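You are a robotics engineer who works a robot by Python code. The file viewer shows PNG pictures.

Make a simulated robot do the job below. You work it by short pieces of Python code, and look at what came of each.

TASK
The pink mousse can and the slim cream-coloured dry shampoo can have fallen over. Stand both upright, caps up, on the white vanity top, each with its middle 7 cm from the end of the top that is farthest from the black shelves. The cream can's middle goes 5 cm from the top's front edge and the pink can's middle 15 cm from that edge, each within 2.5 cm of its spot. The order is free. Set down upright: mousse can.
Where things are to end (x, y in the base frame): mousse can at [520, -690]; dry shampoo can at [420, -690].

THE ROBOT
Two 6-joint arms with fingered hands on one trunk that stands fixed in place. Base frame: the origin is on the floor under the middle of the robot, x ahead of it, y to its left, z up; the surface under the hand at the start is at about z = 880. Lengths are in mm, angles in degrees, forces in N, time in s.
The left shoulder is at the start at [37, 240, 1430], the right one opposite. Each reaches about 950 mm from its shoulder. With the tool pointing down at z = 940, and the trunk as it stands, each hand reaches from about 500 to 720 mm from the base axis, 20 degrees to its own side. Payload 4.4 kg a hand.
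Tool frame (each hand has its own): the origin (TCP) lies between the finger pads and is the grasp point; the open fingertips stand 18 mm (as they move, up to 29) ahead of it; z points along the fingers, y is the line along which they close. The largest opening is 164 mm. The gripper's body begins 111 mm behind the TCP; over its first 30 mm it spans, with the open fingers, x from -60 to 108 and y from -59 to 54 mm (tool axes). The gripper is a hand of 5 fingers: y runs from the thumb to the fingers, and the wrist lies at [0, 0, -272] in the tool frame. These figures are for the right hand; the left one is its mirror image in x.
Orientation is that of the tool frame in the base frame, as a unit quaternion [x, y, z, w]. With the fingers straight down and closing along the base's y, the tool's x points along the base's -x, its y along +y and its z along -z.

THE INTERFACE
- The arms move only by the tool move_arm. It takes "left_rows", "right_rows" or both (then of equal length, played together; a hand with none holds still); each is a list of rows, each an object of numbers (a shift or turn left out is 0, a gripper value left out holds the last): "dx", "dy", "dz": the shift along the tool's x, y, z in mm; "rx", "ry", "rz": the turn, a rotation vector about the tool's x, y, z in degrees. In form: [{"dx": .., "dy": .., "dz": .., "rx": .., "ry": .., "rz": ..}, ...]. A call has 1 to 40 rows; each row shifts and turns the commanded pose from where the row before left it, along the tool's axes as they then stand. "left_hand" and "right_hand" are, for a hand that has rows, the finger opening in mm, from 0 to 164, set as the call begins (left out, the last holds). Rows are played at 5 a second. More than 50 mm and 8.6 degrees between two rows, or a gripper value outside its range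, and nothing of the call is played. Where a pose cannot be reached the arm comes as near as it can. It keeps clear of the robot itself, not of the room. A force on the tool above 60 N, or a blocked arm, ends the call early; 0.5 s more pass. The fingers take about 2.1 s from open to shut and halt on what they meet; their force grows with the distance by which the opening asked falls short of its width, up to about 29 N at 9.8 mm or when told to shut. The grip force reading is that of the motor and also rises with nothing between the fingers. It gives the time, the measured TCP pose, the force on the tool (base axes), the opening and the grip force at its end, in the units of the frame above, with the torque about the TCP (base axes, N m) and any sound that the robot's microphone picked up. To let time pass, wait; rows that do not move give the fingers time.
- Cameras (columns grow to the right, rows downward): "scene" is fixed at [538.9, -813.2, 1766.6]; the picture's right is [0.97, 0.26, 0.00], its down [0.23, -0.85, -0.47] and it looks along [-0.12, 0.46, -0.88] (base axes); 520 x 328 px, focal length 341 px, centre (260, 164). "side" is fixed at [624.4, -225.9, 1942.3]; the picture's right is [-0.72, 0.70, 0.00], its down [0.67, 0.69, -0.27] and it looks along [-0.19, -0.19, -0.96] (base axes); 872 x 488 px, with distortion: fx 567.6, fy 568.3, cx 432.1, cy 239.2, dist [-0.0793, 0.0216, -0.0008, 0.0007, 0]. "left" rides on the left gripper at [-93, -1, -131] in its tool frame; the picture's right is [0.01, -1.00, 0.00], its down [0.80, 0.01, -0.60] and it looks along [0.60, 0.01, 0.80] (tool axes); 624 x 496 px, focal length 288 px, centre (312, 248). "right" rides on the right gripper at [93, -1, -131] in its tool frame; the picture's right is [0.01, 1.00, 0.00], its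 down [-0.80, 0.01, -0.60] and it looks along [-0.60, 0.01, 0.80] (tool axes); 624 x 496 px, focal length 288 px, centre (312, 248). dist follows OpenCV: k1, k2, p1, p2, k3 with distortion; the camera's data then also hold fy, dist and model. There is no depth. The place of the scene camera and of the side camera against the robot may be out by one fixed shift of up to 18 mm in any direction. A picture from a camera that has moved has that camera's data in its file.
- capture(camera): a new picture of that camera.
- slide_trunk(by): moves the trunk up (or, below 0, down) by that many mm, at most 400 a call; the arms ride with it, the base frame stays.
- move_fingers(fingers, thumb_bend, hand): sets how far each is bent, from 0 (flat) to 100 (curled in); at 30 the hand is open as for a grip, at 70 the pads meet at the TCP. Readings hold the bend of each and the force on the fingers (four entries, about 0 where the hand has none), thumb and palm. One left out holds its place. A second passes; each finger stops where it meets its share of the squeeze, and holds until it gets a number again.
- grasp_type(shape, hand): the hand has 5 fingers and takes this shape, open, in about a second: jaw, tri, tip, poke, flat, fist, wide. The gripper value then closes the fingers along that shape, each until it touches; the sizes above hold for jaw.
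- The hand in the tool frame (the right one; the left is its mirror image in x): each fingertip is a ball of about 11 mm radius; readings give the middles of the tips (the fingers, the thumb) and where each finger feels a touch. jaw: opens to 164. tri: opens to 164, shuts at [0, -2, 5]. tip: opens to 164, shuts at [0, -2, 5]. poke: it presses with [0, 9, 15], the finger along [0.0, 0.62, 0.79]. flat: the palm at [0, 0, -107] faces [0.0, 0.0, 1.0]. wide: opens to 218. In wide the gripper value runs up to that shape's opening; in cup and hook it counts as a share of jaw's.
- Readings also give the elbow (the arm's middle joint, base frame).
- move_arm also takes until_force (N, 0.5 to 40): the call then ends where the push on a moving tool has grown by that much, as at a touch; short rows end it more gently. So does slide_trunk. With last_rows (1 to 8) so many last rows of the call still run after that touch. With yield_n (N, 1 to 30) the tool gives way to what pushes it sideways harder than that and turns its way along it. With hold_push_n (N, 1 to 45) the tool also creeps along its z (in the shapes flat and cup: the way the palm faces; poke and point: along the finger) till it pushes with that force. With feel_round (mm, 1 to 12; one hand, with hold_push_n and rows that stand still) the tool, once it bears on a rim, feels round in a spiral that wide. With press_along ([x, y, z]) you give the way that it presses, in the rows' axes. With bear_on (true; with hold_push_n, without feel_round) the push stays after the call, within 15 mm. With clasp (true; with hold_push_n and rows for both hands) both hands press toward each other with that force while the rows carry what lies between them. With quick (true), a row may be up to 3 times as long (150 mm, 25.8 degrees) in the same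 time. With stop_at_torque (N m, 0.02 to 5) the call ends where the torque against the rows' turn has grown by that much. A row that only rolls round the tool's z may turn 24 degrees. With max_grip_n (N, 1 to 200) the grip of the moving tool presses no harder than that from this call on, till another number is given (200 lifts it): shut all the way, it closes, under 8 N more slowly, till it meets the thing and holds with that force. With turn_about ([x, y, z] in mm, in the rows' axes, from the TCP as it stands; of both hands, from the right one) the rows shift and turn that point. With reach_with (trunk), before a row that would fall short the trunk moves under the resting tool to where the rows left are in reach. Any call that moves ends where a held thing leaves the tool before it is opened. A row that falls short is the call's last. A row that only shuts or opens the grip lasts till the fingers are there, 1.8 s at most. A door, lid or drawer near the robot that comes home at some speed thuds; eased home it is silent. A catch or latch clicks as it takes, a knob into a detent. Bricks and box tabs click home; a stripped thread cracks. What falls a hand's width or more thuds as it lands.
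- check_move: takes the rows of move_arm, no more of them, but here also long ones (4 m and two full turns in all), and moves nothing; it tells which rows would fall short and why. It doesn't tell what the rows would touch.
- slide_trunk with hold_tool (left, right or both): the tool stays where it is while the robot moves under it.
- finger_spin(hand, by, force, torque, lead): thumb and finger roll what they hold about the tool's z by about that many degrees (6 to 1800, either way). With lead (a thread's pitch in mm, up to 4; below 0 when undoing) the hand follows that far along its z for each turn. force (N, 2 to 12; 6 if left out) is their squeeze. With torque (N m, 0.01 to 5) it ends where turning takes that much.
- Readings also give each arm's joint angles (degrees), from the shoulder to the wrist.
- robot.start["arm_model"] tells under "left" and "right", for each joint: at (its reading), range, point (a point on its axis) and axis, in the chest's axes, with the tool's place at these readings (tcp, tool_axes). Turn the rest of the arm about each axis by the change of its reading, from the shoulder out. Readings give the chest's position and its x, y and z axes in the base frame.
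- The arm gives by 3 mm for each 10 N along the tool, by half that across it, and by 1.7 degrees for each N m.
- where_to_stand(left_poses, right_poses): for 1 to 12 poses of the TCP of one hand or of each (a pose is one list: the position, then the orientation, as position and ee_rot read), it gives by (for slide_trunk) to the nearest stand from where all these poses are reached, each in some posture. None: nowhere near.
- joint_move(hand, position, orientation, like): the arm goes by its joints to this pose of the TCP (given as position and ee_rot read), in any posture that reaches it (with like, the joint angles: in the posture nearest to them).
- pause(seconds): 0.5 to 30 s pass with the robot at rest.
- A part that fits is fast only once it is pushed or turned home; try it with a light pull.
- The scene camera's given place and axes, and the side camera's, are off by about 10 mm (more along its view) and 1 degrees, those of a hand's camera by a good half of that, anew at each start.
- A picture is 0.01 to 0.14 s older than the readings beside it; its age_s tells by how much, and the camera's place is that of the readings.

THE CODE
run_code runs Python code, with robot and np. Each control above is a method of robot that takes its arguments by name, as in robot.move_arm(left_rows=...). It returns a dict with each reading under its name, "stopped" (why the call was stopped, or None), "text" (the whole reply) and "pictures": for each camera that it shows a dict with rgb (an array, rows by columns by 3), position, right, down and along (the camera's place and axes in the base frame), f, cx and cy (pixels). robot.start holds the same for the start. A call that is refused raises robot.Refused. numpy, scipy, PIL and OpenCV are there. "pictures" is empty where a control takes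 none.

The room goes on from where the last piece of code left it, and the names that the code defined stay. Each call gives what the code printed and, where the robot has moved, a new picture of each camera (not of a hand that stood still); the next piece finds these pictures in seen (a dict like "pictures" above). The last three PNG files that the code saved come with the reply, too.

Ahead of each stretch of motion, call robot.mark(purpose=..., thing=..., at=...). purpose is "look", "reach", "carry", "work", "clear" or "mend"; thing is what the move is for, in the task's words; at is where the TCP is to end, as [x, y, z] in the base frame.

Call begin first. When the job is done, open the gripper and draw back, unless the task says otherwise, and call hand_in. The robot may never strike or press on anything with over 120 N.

Request:
begin()

```text
The code runs in /workdir/runs/start0.
t: 0.0
left_position: [654.3, 241.6, 958.3]
left_ee_rot: [0.0, 1.0, 0.002, -0.001]
left_force: [-0.1, -0.1, -0.6]
left_torque: [0.01, -0.01, 0.0]
left_grip_width: 163.8
left_grasp_force: 0.0
left_shape: jaw
left_bend: [30.0, 30.0]
left_finger forces: [0.0, 0.0, 0.0, 0.0, 0.1, 0.1]
left_fingertips: [[-43.3, 93.1, 5.6], [-14.2, 93.0, 6.7], [14.6, 93.0, 5.8], [42.5, 92.7, 5.2], [-0.4, -96.3, 3.5]]
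left_joint angles: [48.5, 11.9, 0.0, 51.0, 13.8, -97.8, 96.1]
left_elbow: [318.4, 270.6, 1221.3]
right_position: [430.1, -522.1, 1112.1]
right_ee_rot: [-0.001, 1.0, 0.001, -0.002]
right_force: [-0.1, -1.0, 0.8]
right_torque: [0.02, -0.01, 0.0]
right_grip_width: 164.1
right_grasp_force: 0.1
right_shape: jaw
right_bend: [30.0, 30.0]
right_finger forces: [0.0, 0.0, 0.0, 0.0, 0.0, 0.1]
right_fingertips: [[43.0, 93.1, 6.1], [13.7, 92.1, 7.3], [-13.6, 92.9, 7.4], [-43.0, 93.0, 7.3], [-0.5, -96.6, 3.7]]
right_joint angles: [13.9, 68.1, 0.0, 99.9, -109.0, 106.4, 103.7]
right_elbow: [110.0, -564.6, 1305.2]
trunk travel left (down, up): [-675.0, 67.0]
chest position: [9.8, -3.6, 1422.1]
chest axes: [[1.0, 0.0, -0.0074], [0.0, 1.0, 0.0023], [0.0074, -0.0023, 1.0]]
at 0 s; pictures: scene, right, left, side
```

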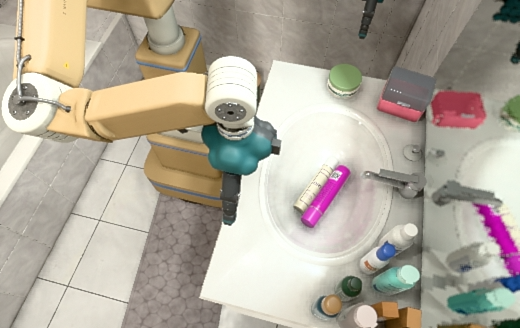

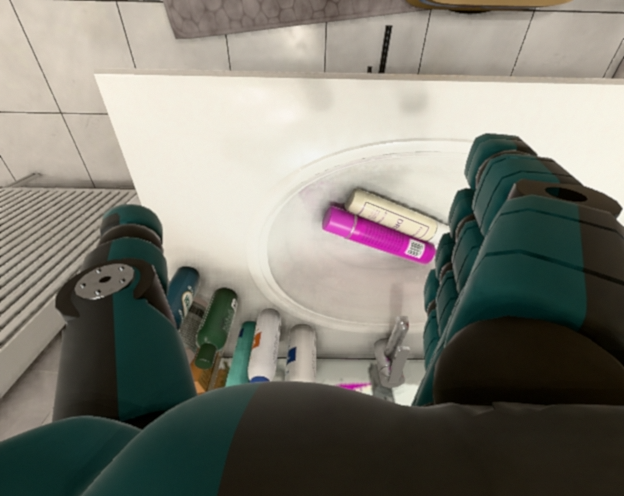

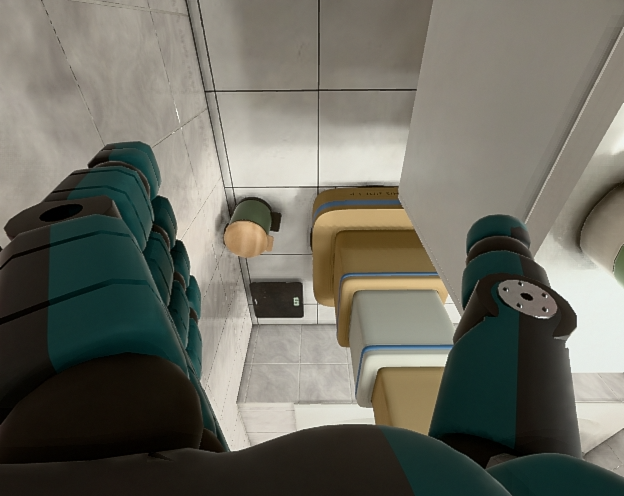

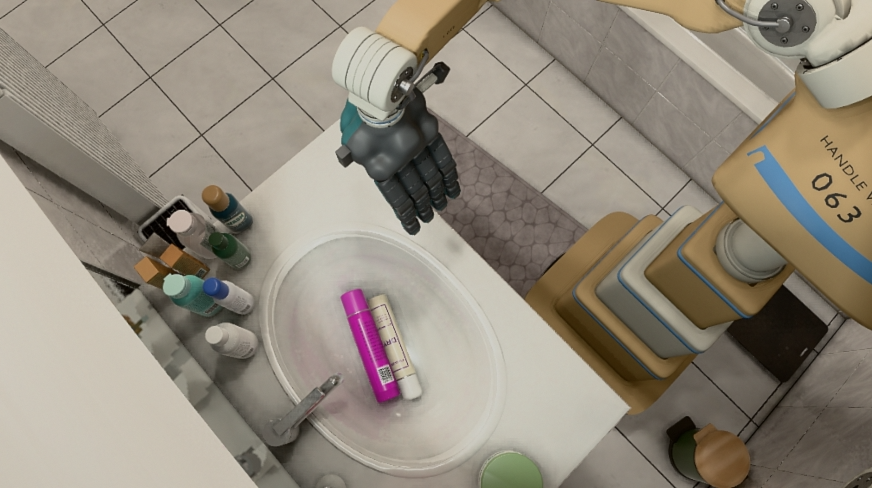

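```python
from PIL import Image
import cv2, json
P=robot.start['pictures']
for k,v in P.items():
    print(k,{a:(b if a!='rgb' else b.shape) for a,b in v.items()})
print(robot.start.keys())
print(robot.start['arm_model'])
def crop(p,box,s,name):
    im=Image.fromarray(p['rgb']).crop(box)
    im=im.resize((im.width*s,im.height*s),Image.BICUBIC)
    a=np.array(im)
    step=20 if s<6 else 10
    for x in range((box[0]//step+1)*step,box[2],step):
        cv2.line(a,(int((x-box[0]+.5)*s),0),(int((x-box[0]+.5)*s),8),(255,0,0),1); cv2.putText(a,str(x),(int((x-box[0]+.5)*s)-10,20),0,0.35,(255,0,0),1)
    for y in range((box[1]//step+1)*step,box[3],step):
        cv2.line(a,(0,int((y-box[1]+.5)*s)),(8,int((y-box[1]+.5)*s)),(255,0,0),1); cv2.putText(a,str(y),(10,int((y-box[1]+.5)*s)+4),0,0.35,(255,0,0),1)
    Image.fromarray(a).save(name)
crop(P['side'],(310,270,450,420),7,'a.png')
crop(P['scene'],(270,140,380,245),9,'b.png')
crop(P['right'],(300,165,460,285),7,'c.png')
```

```text
scene {'position': array([ 538.9, -813.2, 1766.6]), 'right': array([0.9664, 0.2569, 0.    ]), 'down': array([ 0.2265, -0.852 , -0.4719]), 'along': array([-0.1212,  0.4561, -0.8816]), 'f': 340.9, 'cx': 260.0, 'cy': 164.0, 'age_s': 0.023, 'rgb': (328, 520, 3)}
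right {'position': array([ 337.9, -523.8, 1243.5]), 'right': array([-1.390e-02,  9.999e-01, -3.000e-04]), 'down': array([0.8013, 0.0114, 0.5981]), 'along': array([ 0.5982,  0.008 , -0.8013]), 'f': 287.8, 'cx': 312.0, 'cy': 248.0, 'age_s': 0.054, 'rgb': (496, 624, 3)}
left {'position': array([ 748. ,  240.6, 1090.8]), 'right': array([-1.210e-02, -9.999e-01, -7.000e-04]), 'down': array([-0.7995,  0.0093,  0.6006]), 'along': array([-0.6005,  0.0079, -0.7996]), 'f': 287.8, 'cx': 312.0, 'cy': 248.0, 'age_s': 0.036, 'rgb': (496, 624, 3)}
side {'position': array([ 624.4, -225.9, 1942.3]), 'right': array([-0.7184,  0.6957,  0.    ]), 'down': array([ 0.6698,  0.6917, -0.2702]), 'along': array([-0.188 , -0.1941, -0.9628]), 'f': 567.6, 'cx': 432.1, 'cy': 239.2, 'fy': 568.3, 'dist': array([-0.0793,  0.0216, -0.0008,  0.0007,  0.    ]), 'model': 'radial', 'age_s': 0.039, 'rgb': (488, 872, 3)}
dict_keys(['stopped', 'text', 't', 'left_position', 'left_ee_rot', 'left_force', 'left_torque', 'left_grip_width', 'left_grasp_force', 'left_shape', 'left_bend', 'left_finger forces', 'left_fingertips', 'left_joint angles', 'left_elbow', 'right_position', 'right_ee_rot', 'right_force', 'right_torque', 'right_grip_width', 'right_grasp_force', 'right_shape', 'right_bend', 'right_finger forces', 'right_fingertips', 'right_joint angles', 'right_elbow', 'trunk travel left (down, up)', 'chest position', 'chest axes', 'pictures', 'arm_model'])
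{'left': {'at': [48.54, 11.9, 0.0, 50.96, 13.81, -97.83, 96.07], 'range': [[-66.0, 170.0], [-23.0, 147.0], [0.0, 0.0], [2.0, 144.0], [-164.0, 164.0], [-115.0, 115.0], [-172.0, 172.0]], 'point': [[10.9, 173.7, 0.7], [26.8, 243.5, 7.6], [106.4, 254.7, -61.7], [312.5, 273.9, -200.9], [420.4, 269.8, -215.0], [638.6, 246.6, -182.0], [639.3, 246.5, -237.0]], 'axis': [[0.0019, -0.956, -0.2933], [0.6575, -0.2199, 0.7207], [0.0, 0.0, 0.0], [-0.0676, -0.9698, -0.2342], [-0.9833, 0.1045, -0.1487], [-0.1059, -0.9944, 0.0019], [-0.0124, 0.0033, 0.9999]], 'slides': [False, False, False, False, False, False, False], 'tcp': [642.0, 245.7, -454.0], 'tool_axes': [[-0.9999, 0.0001, -0.0124], [0.0001, 1.0, -0.0033], [0.0124, -0.0033, -0.9999]]}, 'right': {'at': [13.86, 68.09, 0.0, 99.88, -109.04, 106.44, 103.68], 'range': [[-66.0, 170.0], [-23.0, 147.0], [0.0, 0.0], [2.0, 144.0], [-164.0, 164.0], [-115.0, 115.0], [-172.0, 172.0]], 'point': [[10.9, -167.2, 1.5], [16.0, -239.0, 2.3], [32.3, -336.9, -35.1], [100.1, -563.2, -115.1], [206.9, -567.0, -94.1], [413.1, -516.2, -29.3], [413.6, -516.4, -84.3]], 'axis': [[-0.0019, -0.9547, 0.2977], [-0.9694, -0.0713, -0.2349], [0.0, 0.0, 0.0], [-0.1917, -0.3778, 0.9058], [0.9287, 0.2287, 0.2919], [-0.2375, 0.9714, -0.0053], [0.0103, -0.0029, -0.9999]], 'slides': [False, False, False, False, False, False, False], 'tcp': [415.9, -517.0, -301.3], 'tool_axes': [[-0.9999, -0.0011, -0.0103], [-0.001, 1.0, -0.0029], [0.0103, -0.0029, -0.9999]]}}
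at 0 s; pictures: a.png, b.png, c.png
```

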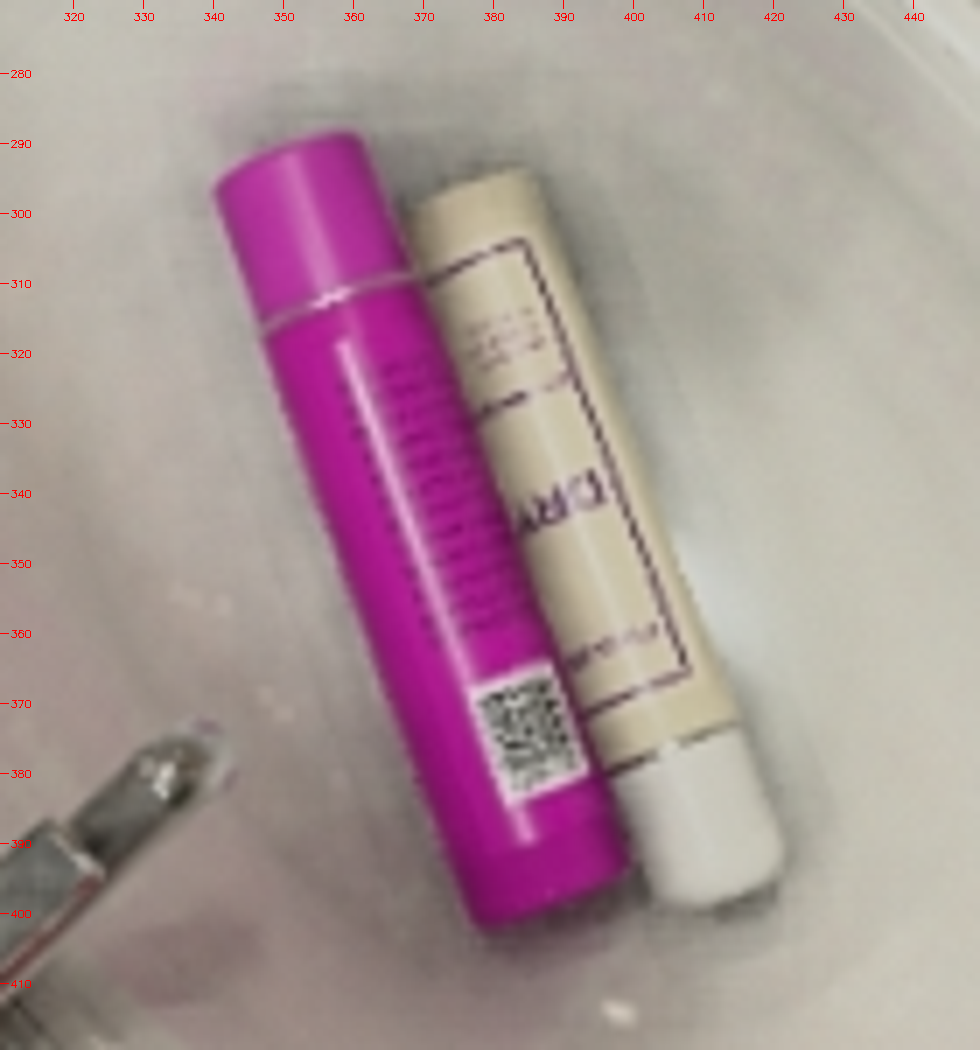

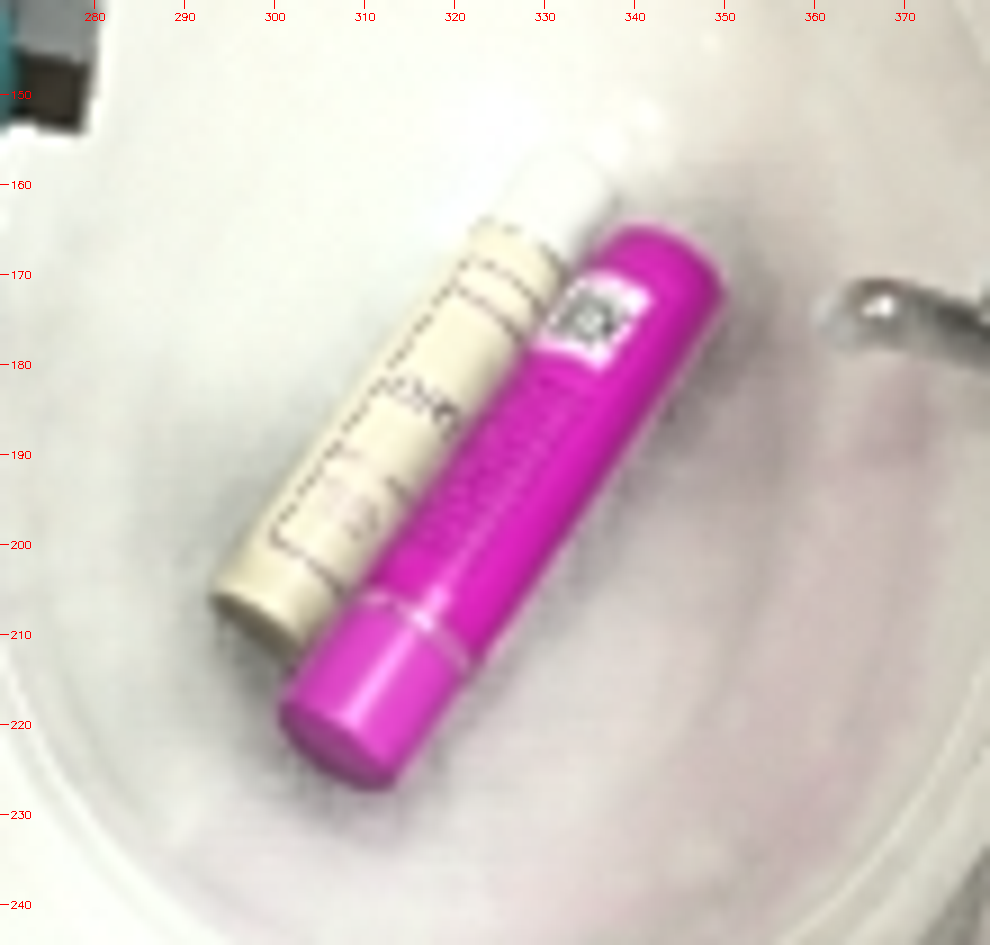

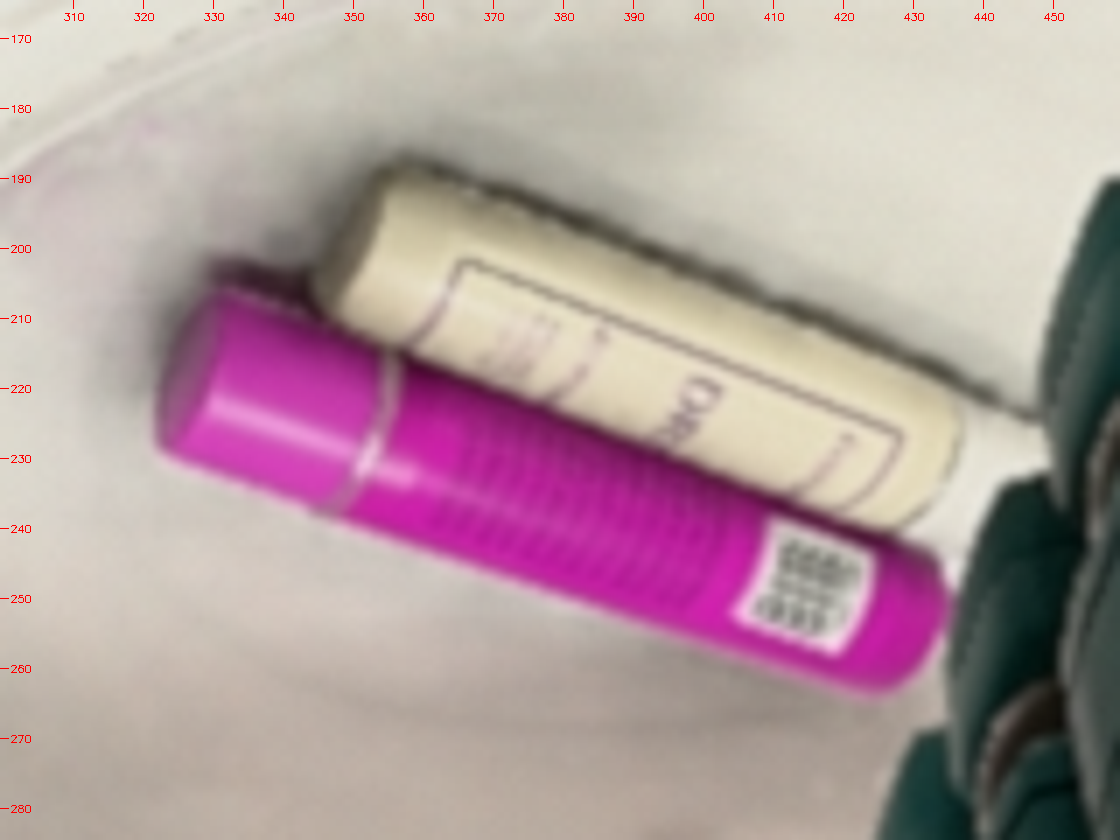

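```python
from scipy.spatial.transform import Rotation as R
from scipy.optimize import least_squares
np.set_printoptions(precision=1,suppress=True,linewidth=150)
def ray(p,uv):
    u,v=uv
    if 'dist' in p:
        K=np.array([[p['f'],0,p['cx']],[0,p['fy'],p['cy']],[0,0,1]])
        x,y=cv2.undistortPoints(np.array([[[u,v]]],float),K,np.array(p['dist']))[0,0]
    else: x,y=(u-p['cx'])/p['f'],(v-p['cy'])/p['f']
    d=x*np.array(p['right'])+y*np.array(p['down'])+np.array(p['along'])
    return np.array(p['position'],float),d/np.linalg.norm(d)
def proj(p,X):
    X=np.atleast_2d(X)-p['position']
    c=np.stack([X@p['right'],X@p['down'],X@p['along']],1)
    x,y=c[:,0]/c[:,2],c[:,1]/c[:,2]
    if 'dist' in p:
        k1,k2,p1,p2,k3=p['dist']; r2=x*x+y*y; k=1+k1*r2+k2*r2*r2
        x,y=x*k+2*p1*x*y+p2*(r2+2*x*x),y*k+p1*(r2+2*y*y)+2*p2*x*y
    return np.stack([p['f']*x+p['cx'],p.get('fy',p['f'])*y+p['cy']],1)
def tri(obs):
    A=np.zeros((3,3));b=np.zeros(3);rs=[]
    for p,uv in obs:
        o,d=ray(p,uv);M=np.eye(3)-np.outer(d,d);A+=M;b+=M@o;rs.append((o,M))
    X=np.linalg.solve(A,b)
    return X,np.array([np.linalg.norm(M@(X-o)) for o,M in rs])
def onz(p,uv,z):
    o,d=ray(p,uv);return o+d*(z-o[2])/d[2]
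S,C,H=P['side'],P['scene'],P['right']
pts={'qr':[(385,375),(335.3,175),(415,248)],
'cream lab bl':[(384.3,303.7),(299.5,199.5),(365.5,201.7)],
'cream lab tl':[(407.7,365.6),(321.5,168.3),(428.2,226.6)],
'D':[(394.5,339.5),(313.7,183),(399.5,221)],
}
for k,(a,b,c) in pts.items():
    print(k,tri([(S,a),(C,b),(H,c)]),tri([(S,a),(H,c)])[0],tri([(C,b),(H,c)])[0],tri([(C,b),(S,a)])[0])
print('corner',tri([(C,(200.5,297)),(H,(95,73.5))]))
print('corner2',tri([(C,(274,61)),(S,(630,410))]))
print('tap',tri([(S,(334,380)),(C,(367.5,173.5)),(H,(404,320))]))
crop(P['side'],(110,90,380,380),4,'a.png')
crop(P['scene'],(180,40,450,328),4,'b.png')
crop(P['right'],(60,40,460,420),3,'c.png')
```

```text
qr (array([ 651.2, -319.2,  826.6]), array([ 9. , 15.5, 13. ])) [ 661.8 -322.3  804.5] [ 639.2 -328.1  844.4] [ 650.3 -316.3  846.7]
cream lab bl (array([ 559. , -422.9,  825.6]), array([ 7.9, 11.8, 11.4])) [ 566.7 -427.6  801.1] [ 549.7 -430.   846.2] [ 560.4 -418.5  839.4]
cream lab tl (array([ 607.7, -303.2,  819.9]), array([ 8.8, 15.7, 13.4])) [ 617.7 -305.4  797.2] [ 595.5 -315.5  842.7] [ 607.  -299.9  838.2]
D (array([ 592.7, -358.8,  824.7]), array([ 8.2, 13.4, 12.4])) [ 602.1 -361.5  803.1] [ 580.7 -370.8  850.1] [ 592.2 -353.9  836.1]
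corner (array([ 374.4, -748.7,  896. ]), array([0.2, 0.2]))
corner2 (array([373.6,  40.1, 892.6]), array([11.8, 11.8]))
tap (array([ 717.2, -358.7,  943.4]), array([10. , 16.3, 12.5]))
at 0 s; pictures: a.png, b.png, c.png
```

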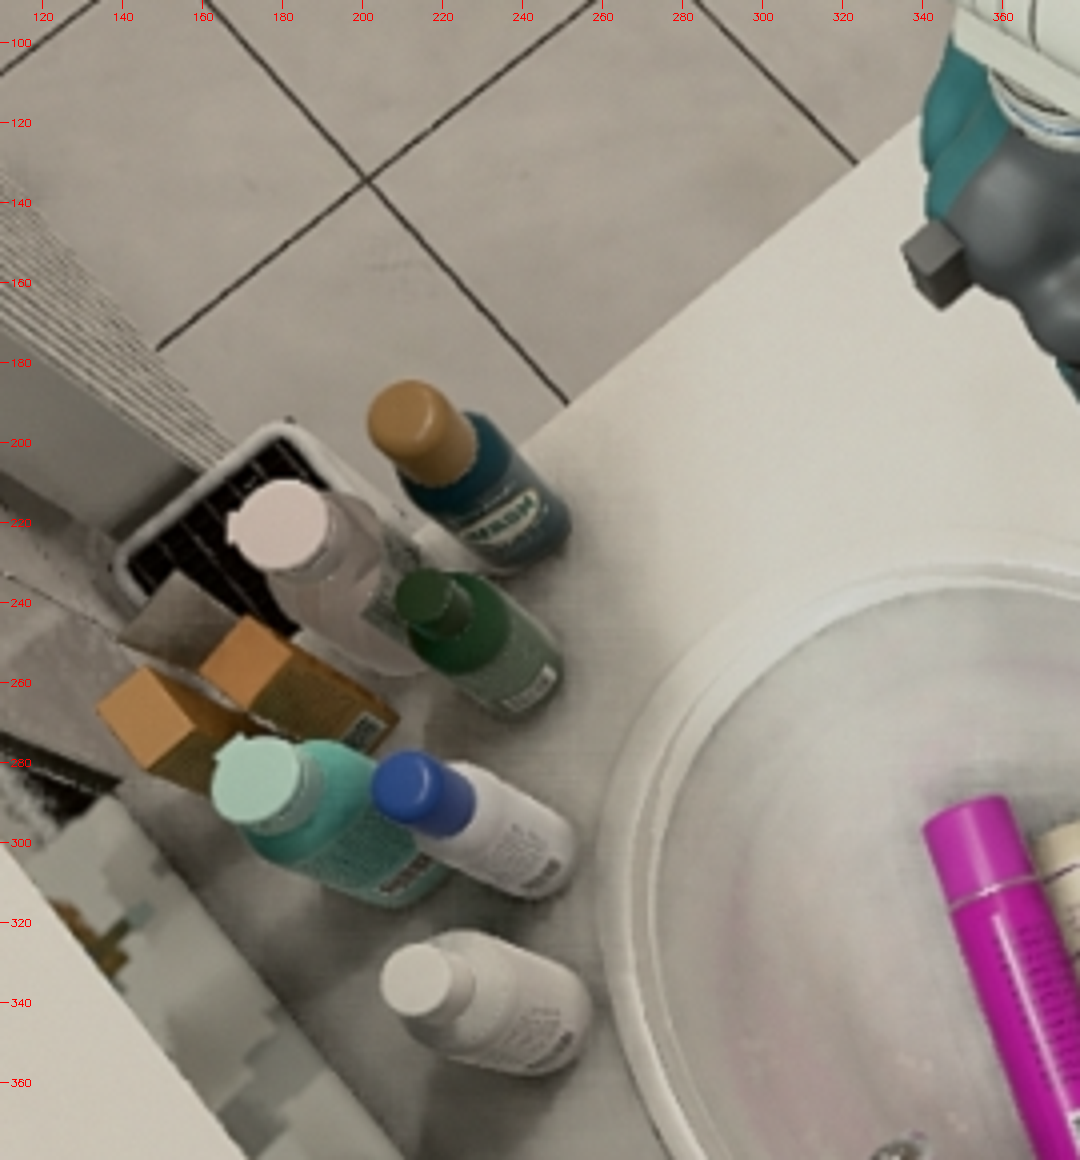

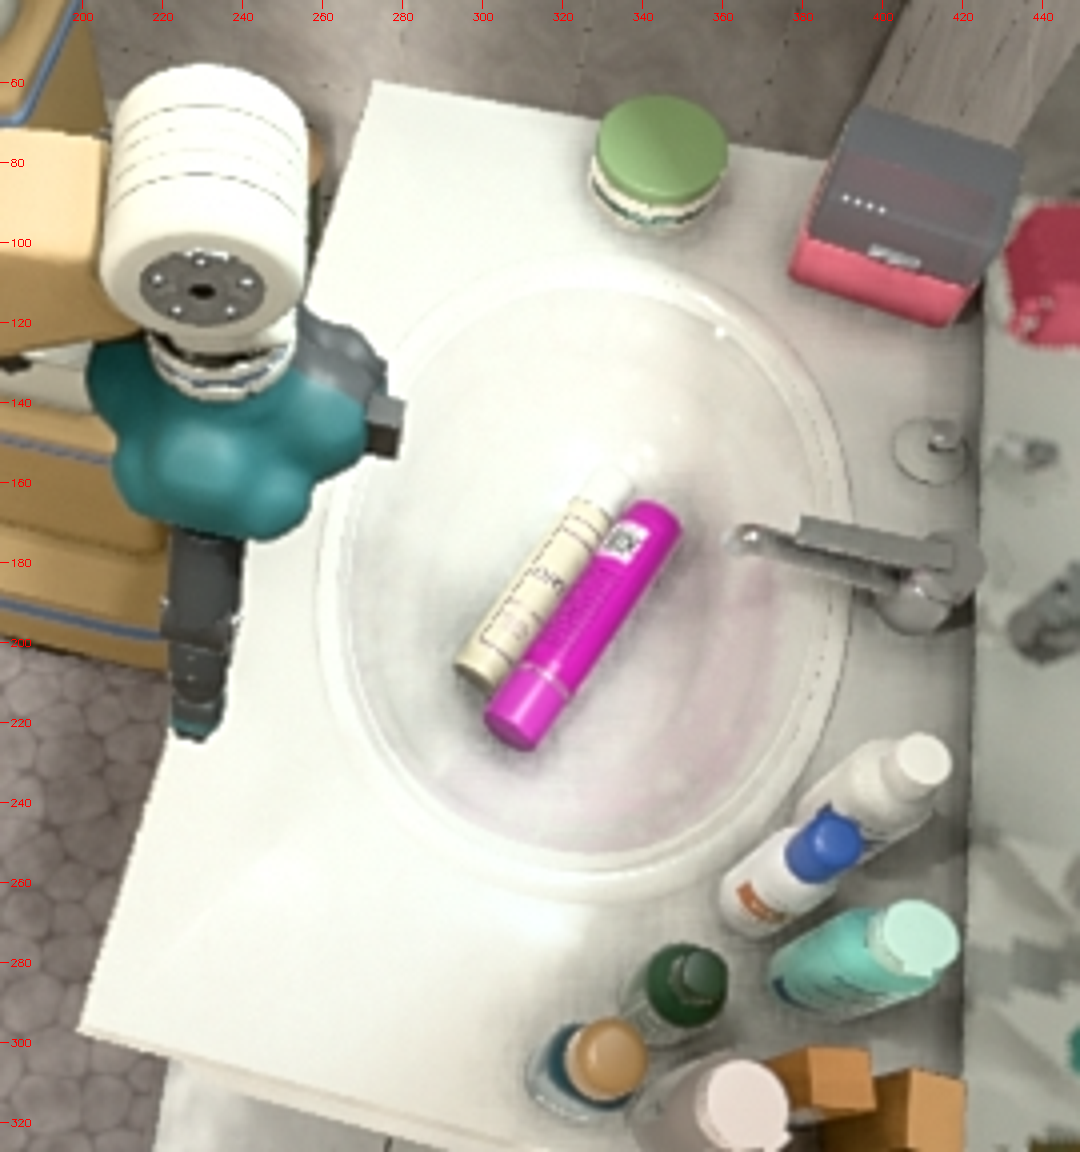

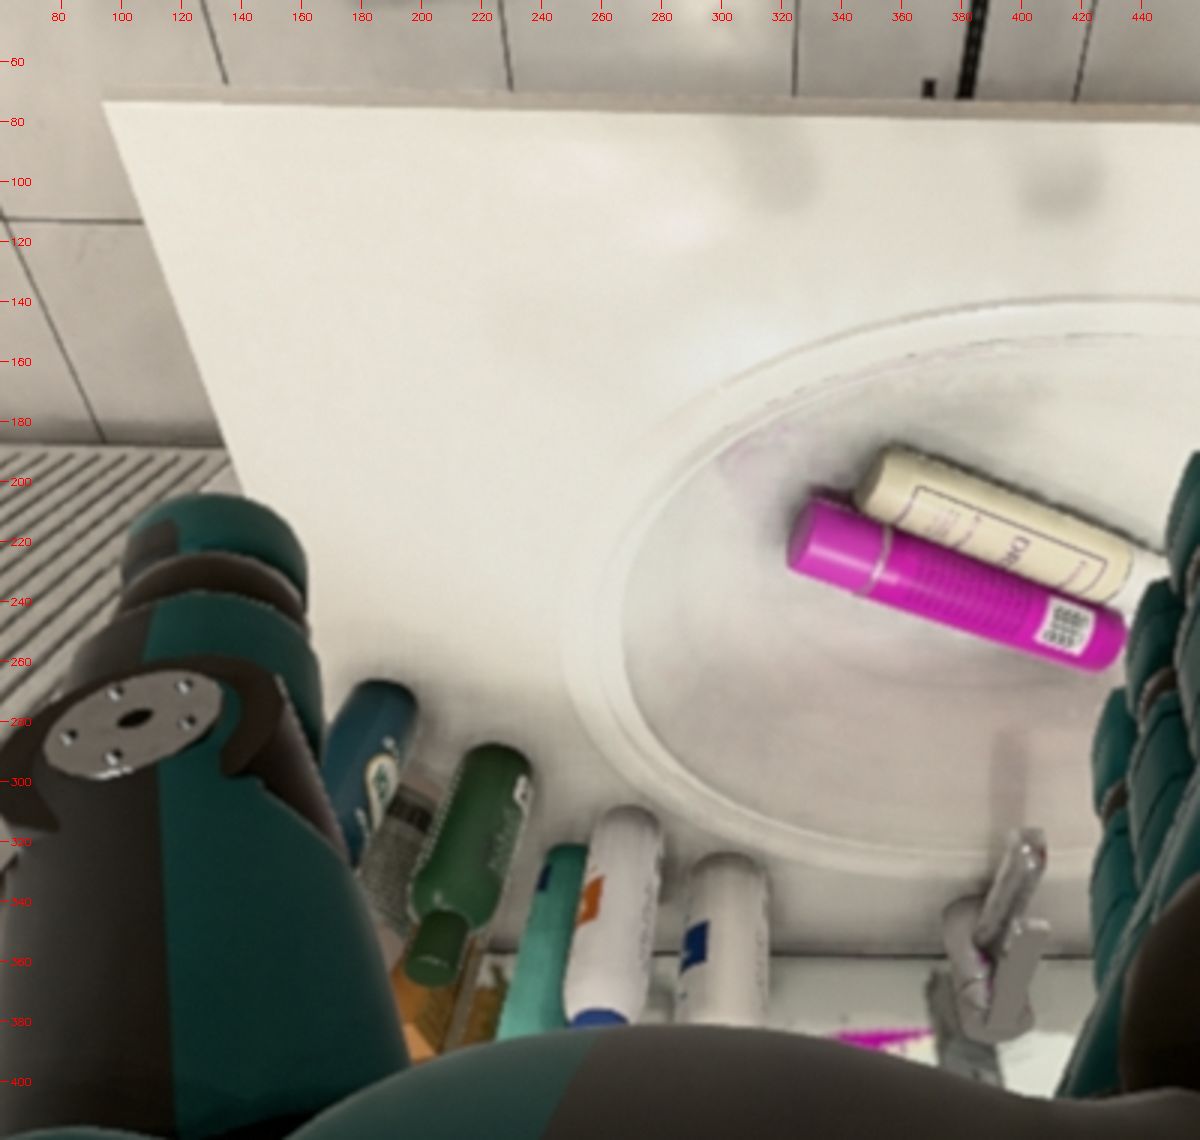

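```python
def T_of(r,hand='right'):
    return np.array(r[hand+'_position'],float),R.from_quat(r[hand+'_ee_rot'])
p0,R0=T_of(robot.start)
tips=p0+R0.apply(np.array(robot.start['right_fingertips']))
pl,Rl=T_of(robot.start,'left'); tipsl=pl+Rl.apply(np.array(robot.start['left_fingertips']))
print(tips,proj(S,tips),proj(C,tips),proj(H,tips),proj(C,tipsl),sep='\n')
crop(S,(330,80,480,250),6,'a.png')
Image.fromarray(S['rgb']).resize((1744,976),Image.BICUBIC).save('b.png')
Image.fromarray(C['rgb']).resize((1560,984),Image.BICUBIC).save('c.png')
```

```text
[[ 386.9 -429.1 1106.4]
 [ 416.2 -430.  1105. ]
 [ 443.5 -429.2 1104.8]
 [ 472.9 -429.  1104.8]
 [ 430.8 -618.7 1108.2]]
[[450.8 192.1]
 [437.  204.3]
 [424.7 216.3]
 [411.  229. ]
 [349.3 130.4]]
[[238.8 142. ]
 [251.1 145.4]
 [262.9 147.8]
 [275.5 150.7]
 [232.8 224.2]]
[[505.5 162.3]
 [480.3 213.5]
 [465.3 252.5]
 [450.9 287.3]
 [142.5 234.6]]
[[385.1   8.2]
 [376.8   7.1]
 [368.8   5.5]
 [361.1   4.1]
 [367.2  42.2]]
at 0 s; pictures: a.png, b.png, c.png
```

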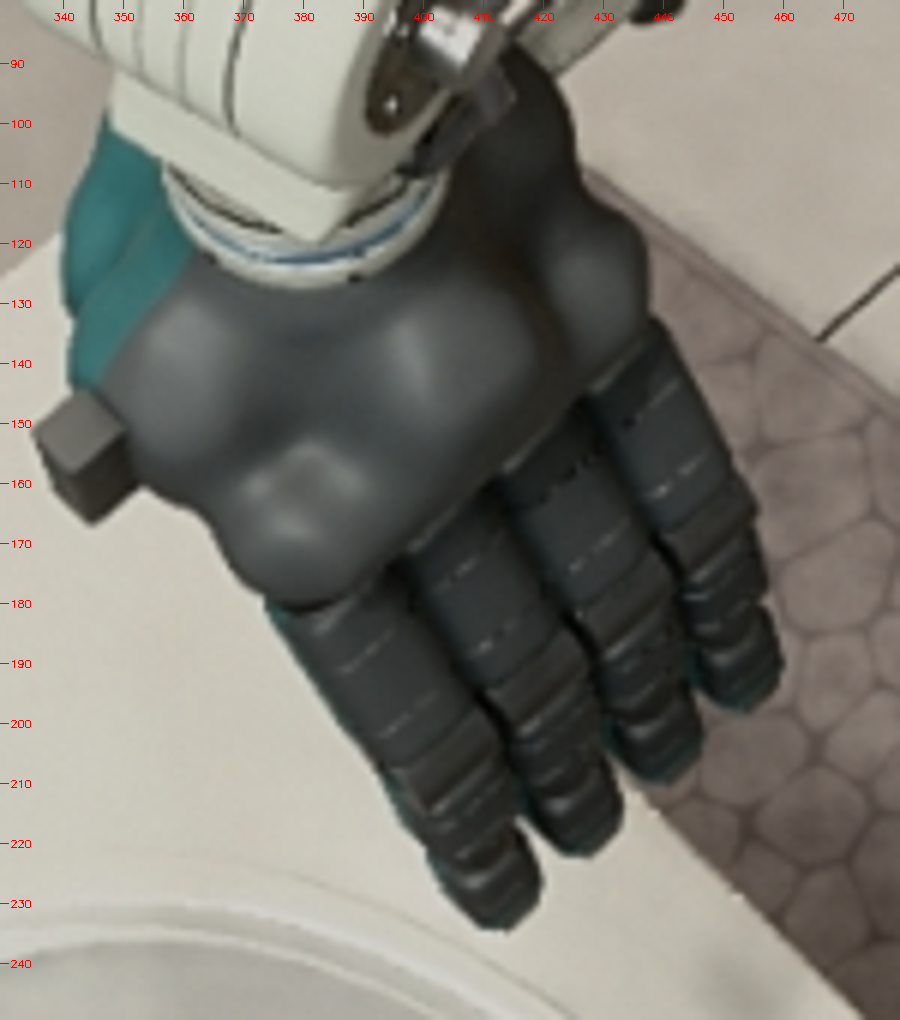

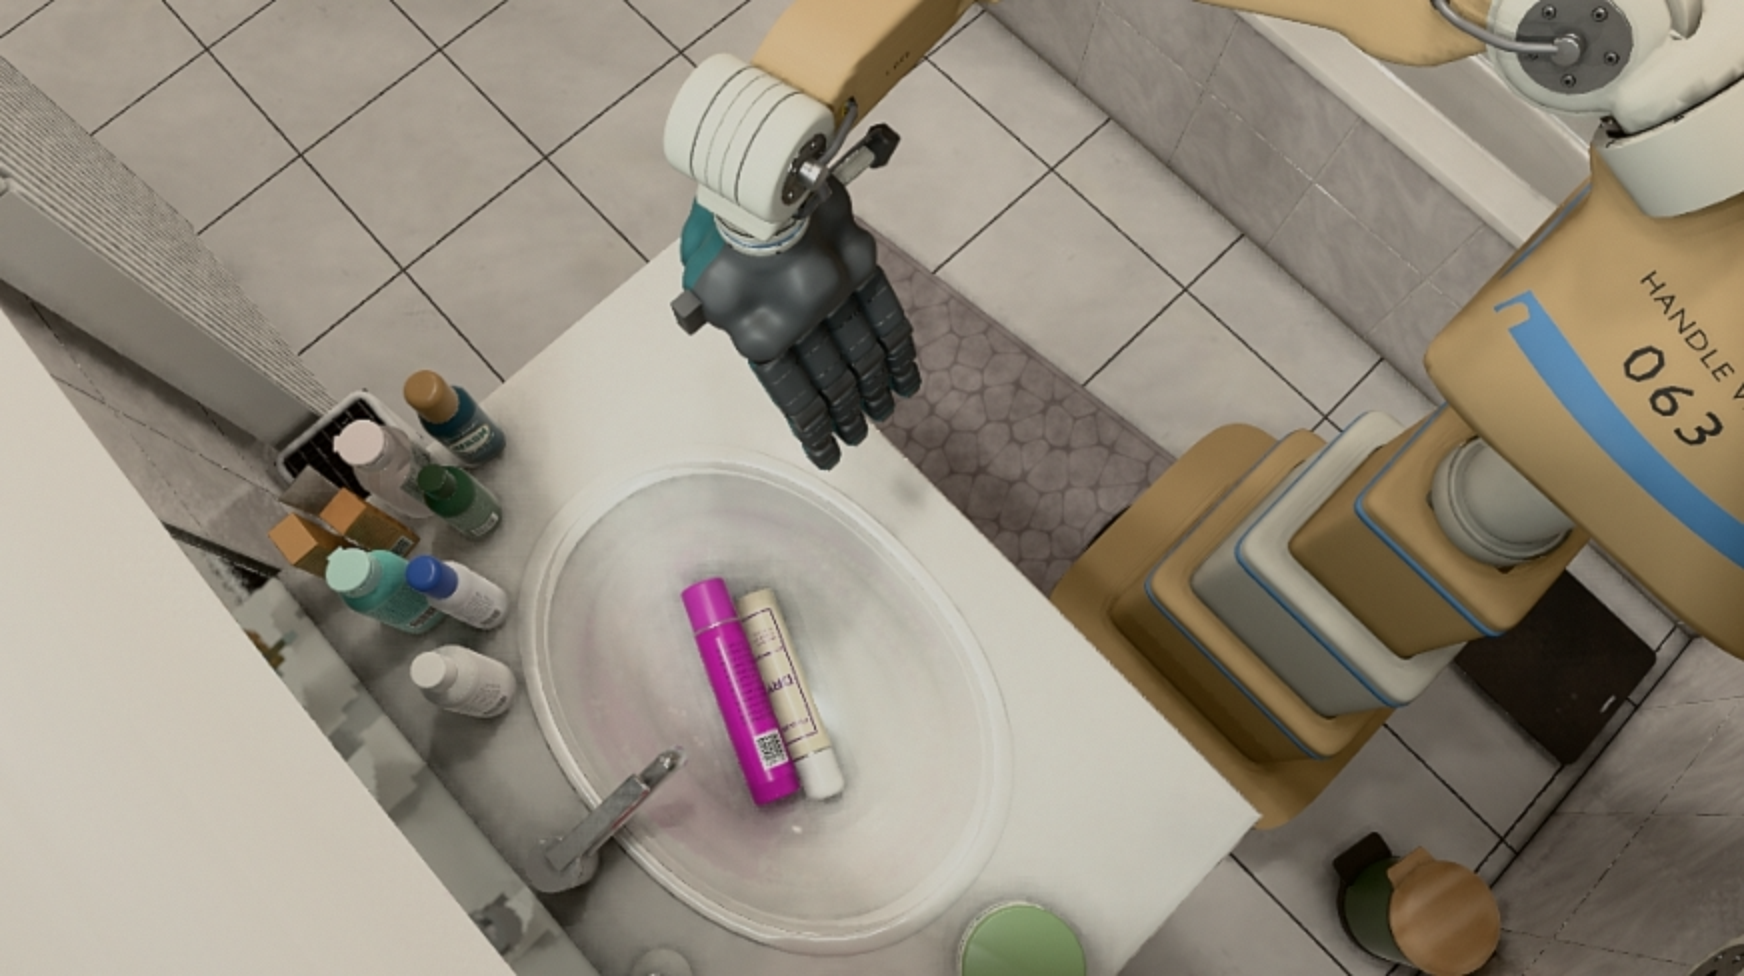

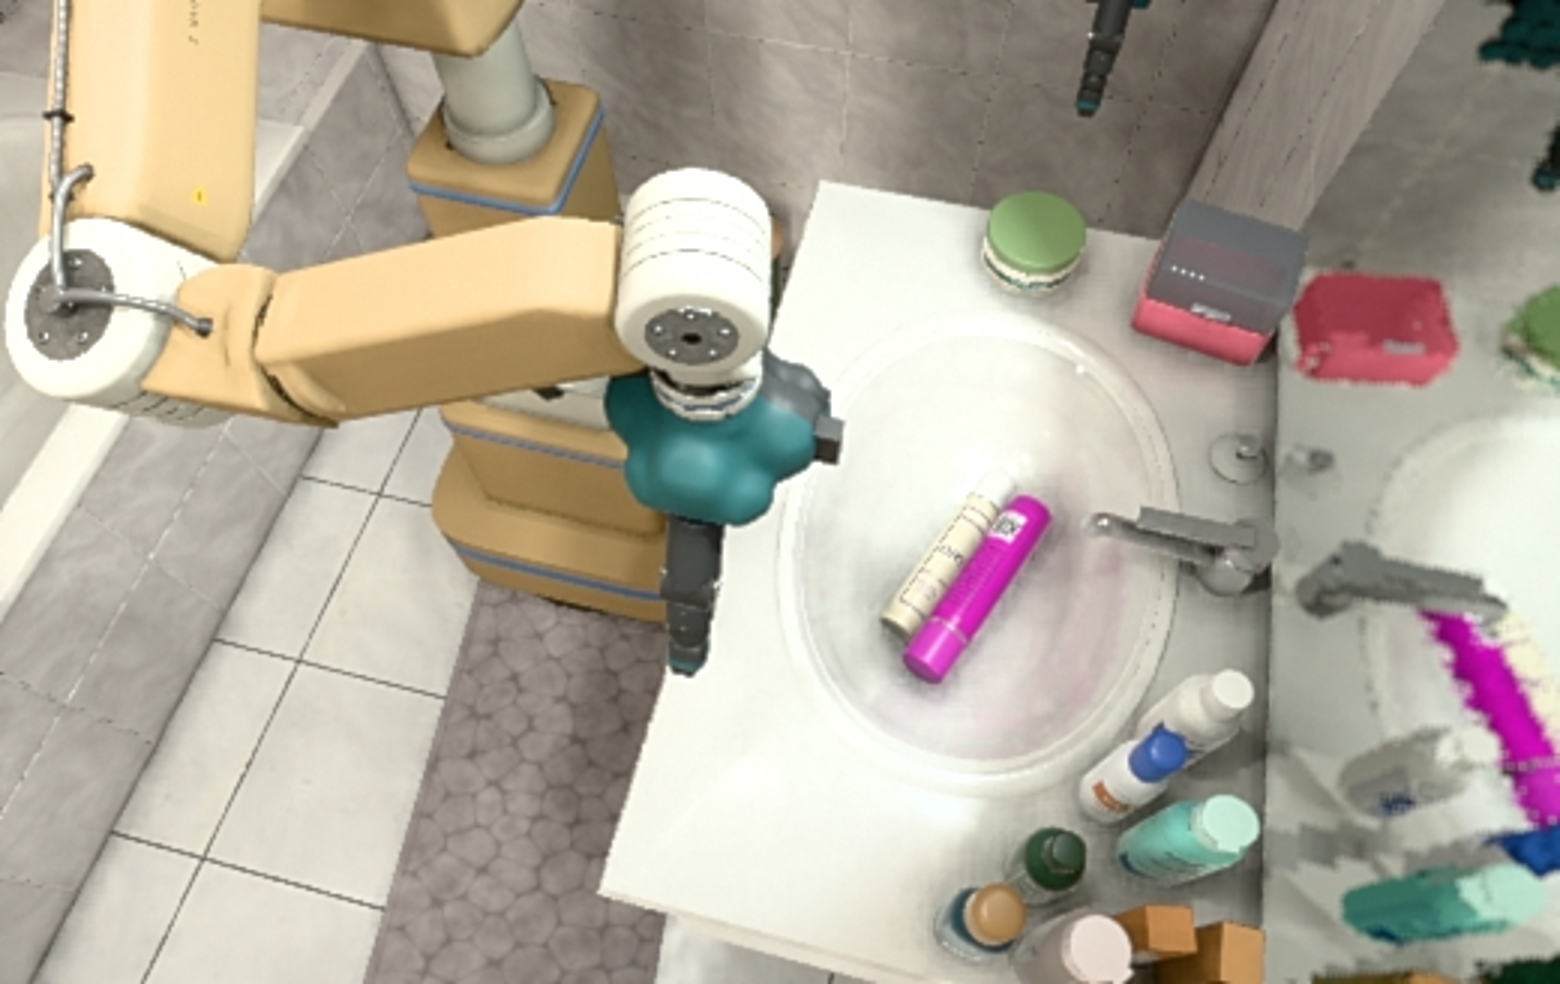

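```python
for uv in [(592,144.7),(526.7,84.2),(663,208),(272.7,79),(201,135),(150.5,77.5),(220,23.5)]: print('S',onz(S,uv,0))
for uv in [(126.7,164.3),(99.3,219.7),(67.7,285.7)]: print('C',onz(C,uv,0))
def corr(p,v):
    q=dict(p); B=np.stack([p['right'],p['down'],p['along']],1)
    B2=B@R.from_rotvec(np.radians(v[3:6])).as_matrix()
    q['position']=np.array(p['position'])+B@v[:3]; q['right'],q['down'],q['along']=B2.T
    return q
feat={'qr':{'S':(385,375),'C':(335.3,175),'H':(415,248)},
'bl':{'S':(384.3,303.7),'C':(299.5,199.5),'H':(365.5,201.7)},
'tl':{'S':(407.7,365.6),'C':(321.5,168.3),'H':(428.2,226.6)},
'D':{'S':(394.5,339.5),'C':(313.7,183),'H':(399.5,221)},
'green':{'S':(214.5,238.5),'C':(355.5,282),'H':(204,361)},
'brown':{'S':(210.5,193.5),'C':(332,303.5)},
'white':{'S':(213.5,334.3),'C':(410.3,230.3)},
'mint':{'S':(173.3,284.5),'C':(409.5,273.3)},
'pinkb':{'S':(179.5,220),'C':(365.5,315.5)},
'blue':{'S':(210.5,286),'C':(386.5,250.5)},
'far':{'S':(629.3,408.8),'C':(273,60)},
't1':{'S':(592,144.7),'C':(99.3,219.7)},'t2':{'S':(526.7,84.2),'C':(67.7,285.7)},'t3':{'S':(663,208),'C':(126.7,164.3)},
}
base={'S':S,'C':C,'H':H}
names=list(feat)
X0=np.array([tri([(base[c],uv) for c,uv in feat[n].items()])[0] for n in names])
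def res(x):
    cam={c:corr(base[c],x[6*i:6*i+6]) for i,c in enumerate('SCH')}
    zt=x[18]; X=x[19:].reshape(-1,3); r=[]
    for i,c in enumerate('SCH'):
        r+=list(x[6*i:6*i+3]/(4 if c=='H' else 12))+list(x[6*i+3:6*i+6]/(0.45 if c=='H' else 0.8))
    r.append((zt-880)/4)
    for n,Xi in zip(names,X):
        for c,uv in feat[n].items(): r+=list((proj(cam[c],Xi)[0]-uv)/0.7)
        if n in('t1','t2','t3'): r.append(Xi[2]/2)
        if n=='far': r+=[(Xi[0]-370)/2,(Xi[2]-zt)/1]
    r+=list((proj(cam['C'],[370,-760,zt])[0]-(199.2,296.7))/0.8)
    r+=list((proj(cam['H'],[370,-760,zt])[0]-(94,73.3))/1.0)
    for c,uv in [('S',(440,215)),('S',(474,250)),('H',(459.7,81))]: r.append((onz(cam[c],uv,zt)[0]-370)/2)
    for c,uv in [('S',(251.5,190.7)),('S',(324.2,130.5)),('H',(140.7,203))]: r.append((onz(cam[c],uv,zt)[1]+760)/2)
    r+=list(((proj(cam['S'],tips[:4])-np.array([(452.3,190),(438.8,202.3),(425.8,214.5),(412,227)]))/2).ravel())
    r+=list((proj(cam['C'],tips[4])[0]-(228.3,220.5))/1.2)+list((proj(cam['C'],tipsl[4])[0]-(362.3,34.5))/1.2)
    return np.array(r)
sol=least_squares(res,np.r_[np.zeros(18),880,X0.ravel()],loss='soft_l1')
x=sol.x; print(x[:18].reshape(3,6).round(2),x[18]); print(res(x))
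for n,Xi in zip(names,x[19:].reshape(-1,3)): print(n,Xi)
vS,vC,vH=x[:6],x[6:12],x[12:18]
```

```text
S [-442.7 -464.     0. ]
S [-452.2 -810.3    0. ]
S [-443.2 -115.2    0. ]
S [  241.2 -1518.1     0. ]
S [  591.6 -1525.8     0. ]
S [  585.8 -1873.6    -0. ]
S [  232.5 -1874.     -0. ]
C [-460.3 -102.4    0. ]
C [-455.7 -452.4    0. ]
C [-446.1 -801.4    0. ]
[[-9.5  5.   5.3  0.2  0.7 -0.7]
 [14.8  4.8 -5.7 -0.6 -0.4  1.3]
 [ 6.7 -1.5 -7.8  0.3  0.1 -0.2]] 875.9614819783095
[-0.8  0.4  0.4  0.3  0.8 -0.9  1.2  0.4 -0.5 -0.8 -0.5  1.6  1.7 -0.4 -2.   0.6  0.2 -0.5 -1.   0.3  0.2 -0.2 -0.2 -0.5  0.2  0.1  0.2 -0.6  0.3
 -0.   0.3  0.2  0.   0.   0.  -0.1  0.1 -1.1 -0.3  0.6 -0.7  0.3 -0.7  0.7  0.1 -0.2  2.   0.3  0.5  0.3 -0.2  0.4  0.1 -0.4  0.2 -0.7 -0.2 -0.4
  0.2 -0.5 -0.1  0.1 -0.1  0.1  0.   0.7 -0.3  1.2  0.2  0.5 -0.4 -0.1  0.2  1.8 -0.1  0.5 -0.2  0.6  0.6  0.  -0.3 -0.2 -0.  -0.5 -0.1 -0.1  0.5
 -0.9  0.2  0.1 -0.4 -0.4 -0.3 -0.3 -0.4  0.2  0.2  0.5  0.3 -1.  -0.6  0.6 -0.8  0.4 -0.5  0.3 -0.6  0.3  1.  -1.9  0.1 -0.1]
qr [ 655.7 -315.6  806.1]
bl [ 562.1 -421.1  800.6]
tl [ 611.2 -299.2  799.4]
D [ 596.6 -355.5  803.5]
green [ 711.1 -665.5 1013.6]
brown [ 665.5 -720.1 1042.4]
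white [ 808.4 -531.1 1037.2]
mint [ 803.1 -629.8 1059.9]
pinkb [ 733.9 -724.8 1031.6]
blue [ 761.1 -591.1 1048.4]
far [373.5  41.8 875.9]
t1 [-461.1 -464.6    0.1]
t2 [-464.7 -812.7   -0.2]
t3 [-463.6 -114.3    0.1]
at 0 s; pictures: none, as the robot has not moved
```

```python
Sc,Cc,Hc=corr(S,vS),corr(C,vC),corr(H,vH)
def cylpts(a,b,r,n=48):
    u=(b-a)/np.linalg.norm(b-a); e1=np.cross(u,[0.01,0.02,1]) if abs(u[2])<0.9 else np.cross(u,[1,0,0]); e1/=np.linalg.norm(e1); e2=np.cross(u,e1)
    t=np.linspace(0,2*np.pi,n,endpoint=False); ring=r*(np.outer(np.cos(t),e1)+np.outer(np.sin(t),e2))
    return np.vstack([a+ring,b+ring])
def hull(p,a,b,r):
    return cv2.convexHull(proj(p,cylpts(a,b,r)).astype(np.float32))
def sd(h,pts): return np.array([cv2.pointPolygonTest(h,(float(u),float(v)),True) for u,v in pts])
def pinkcont(p,box):
    a=p['rgb'][box[1]:box[3],box[0]:box[2]].astype(np.float32); s=4
    a=cv2.resize(a,None,fx=s,fy=s,interpolation=cv2.INTER_CUBIC)
    m=(((a[...,0]+a[...,2])/2-a[...,1])>55).astype(np.uint8)
    m=cv2.morphologyEx(m,cv2.MORPH_CLOSE,np.ones((13,13),np.uint8))
    c=max(cv2.findContours(m,0,1)[0],key=cv2.contourArea)
    hm=np.zeros_like(m); cv2.fillConvexPoly(hm,cv2.convexHull(c),1)
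    c=cv2.findContours(hm,0,1)[0][0][::8,0]
    return (c+.5)/s-.5+box[:2]
obs=[(Sc,pinkcont(S,(310,270,450,420))),(Cc,pinkcont(C,(270,140,380,245))),(Hc,pinkcont(H,(300,165,460,285)))]
def fit(obs,x0):
    f=lambda x:np.concatenate([sd(hull(p,x[:3],x[3:6],x[6]),c) for p,c in obs])
    s=least_squares(f,x0,loss='soft_l1',diff_step=None,x_scale=1,jac=lambda x:np.stack([(f(x+0.3*e)-f(x-0.3*e))/0.6 for e in np.eye(7)],1))
    return s.x,np.sqrt(np.mean(s.fun**2))
pk,e=fit(obs,np.array([670,-280,780,590,-490,785,24.]));print(pk,e,np.linalg.norm(pk[:3]-pk[3:6]))
def cv(pts,box,s): return np.array(pts)/s-.5+box[:2]
cS=cv([(412,212),(460,180),(520,167),(545,190),(600,350),(660,510),(738,720),(780,830),(760,888),(690,906),(650,880),(608,775)],(310,270),7)
cC=cv([(210,598),(250,530),(350,390),(470,225),(615,200),(565,270),(250,630),(290,650)],(270,140),9)
cH=cv([(312,262),(345,195),(390,165),(430,165),(600,232),(800,320),(960,398),(1030,425),(335,315),(400,350),(660,450),(880,525)],(300,165),7)
cr,e=fit([(Sc,cS),(Cc,cC),(Hc,cH)],np.array([560,-445,780,640,-245,780,22.]));print(cr,e,np.linalg.norm(cr[:3]-cr[3:6]))
def overlay(p,box,s,name,cyls=(),pts=()):
    im=Image.fromarray(p['rgb']).crop(box); a=np.array(im.resize((im.width*s,im.height*s),Image.BICUBIC))
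    for c in cyls:
        h=(hull(p,c[:3],c[3:6],c[6])[:,0]-box[:2]+.5)*s; cv2.polylines(a,[h.astype(np.int32)],True,(0,200,0),1)
    for q in pts:
        u=((proj(p,q)[0]-box[:2]+.5)*s).astype(int); cv2.circle(a,tuple(int(i) for i in u),3,(255,0,0),-1)
    Image.fromarray(a).save(name)
overlay(Sc,(310,270,450,420),6,'a.png',[pk,cr]);overlay(Cc,(270,140,380,245),8,'b.png',[pk,cr]);overlay(Hc,(300,165,460,285),6,'c.png',[pk,cr])
print('tap',tri([(Sc,(334,380)),(Cc,(367.5,173.5)),(Hc,(402,325))]))
print('lever tip',tri([(Sc,(319.5,390)),(Cc,(379.5,171.5)),(Hc,(404,347))]))
for n,uv in dict(a=(349,227),b=(260,310),c=(505,370),d=(420,476),e=(300,420),f=(460,275),g=(290,247)).items(): print('rim',onz(Sc,uv,880))
```

```text
[ 681.2 -280.7  789.1  597.6 -483.   801.4   22.9] 0.5531510055694336 219.23894674442485
[ 563.9 -445.3  784.1  644.1 -247.2  783.8   20.4] 0.8863257725638992 213.71501541776377
tap (array([ 724.2, -359.1,  935.2]), array([1.6, 2.2, 1.3]))
lever tip (array([ 749.5, -358.9,  960.6]), array([2.3, 1.6, 2.9]))
rim [ 516.  -566.4  880. ]
rim [ 745.4 -559.2  880. ]
rim [ 489.5 -166.1  880. ]
rim [ 727.6 -140.   880. ]
rim [ 818.9 -356.3  880. ]
rim [ 425.4 -349.9  880. ]
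rim [ 625.7 -614.4  880. ]
at 0 s; pictures: a.png, b.png, c.png
```

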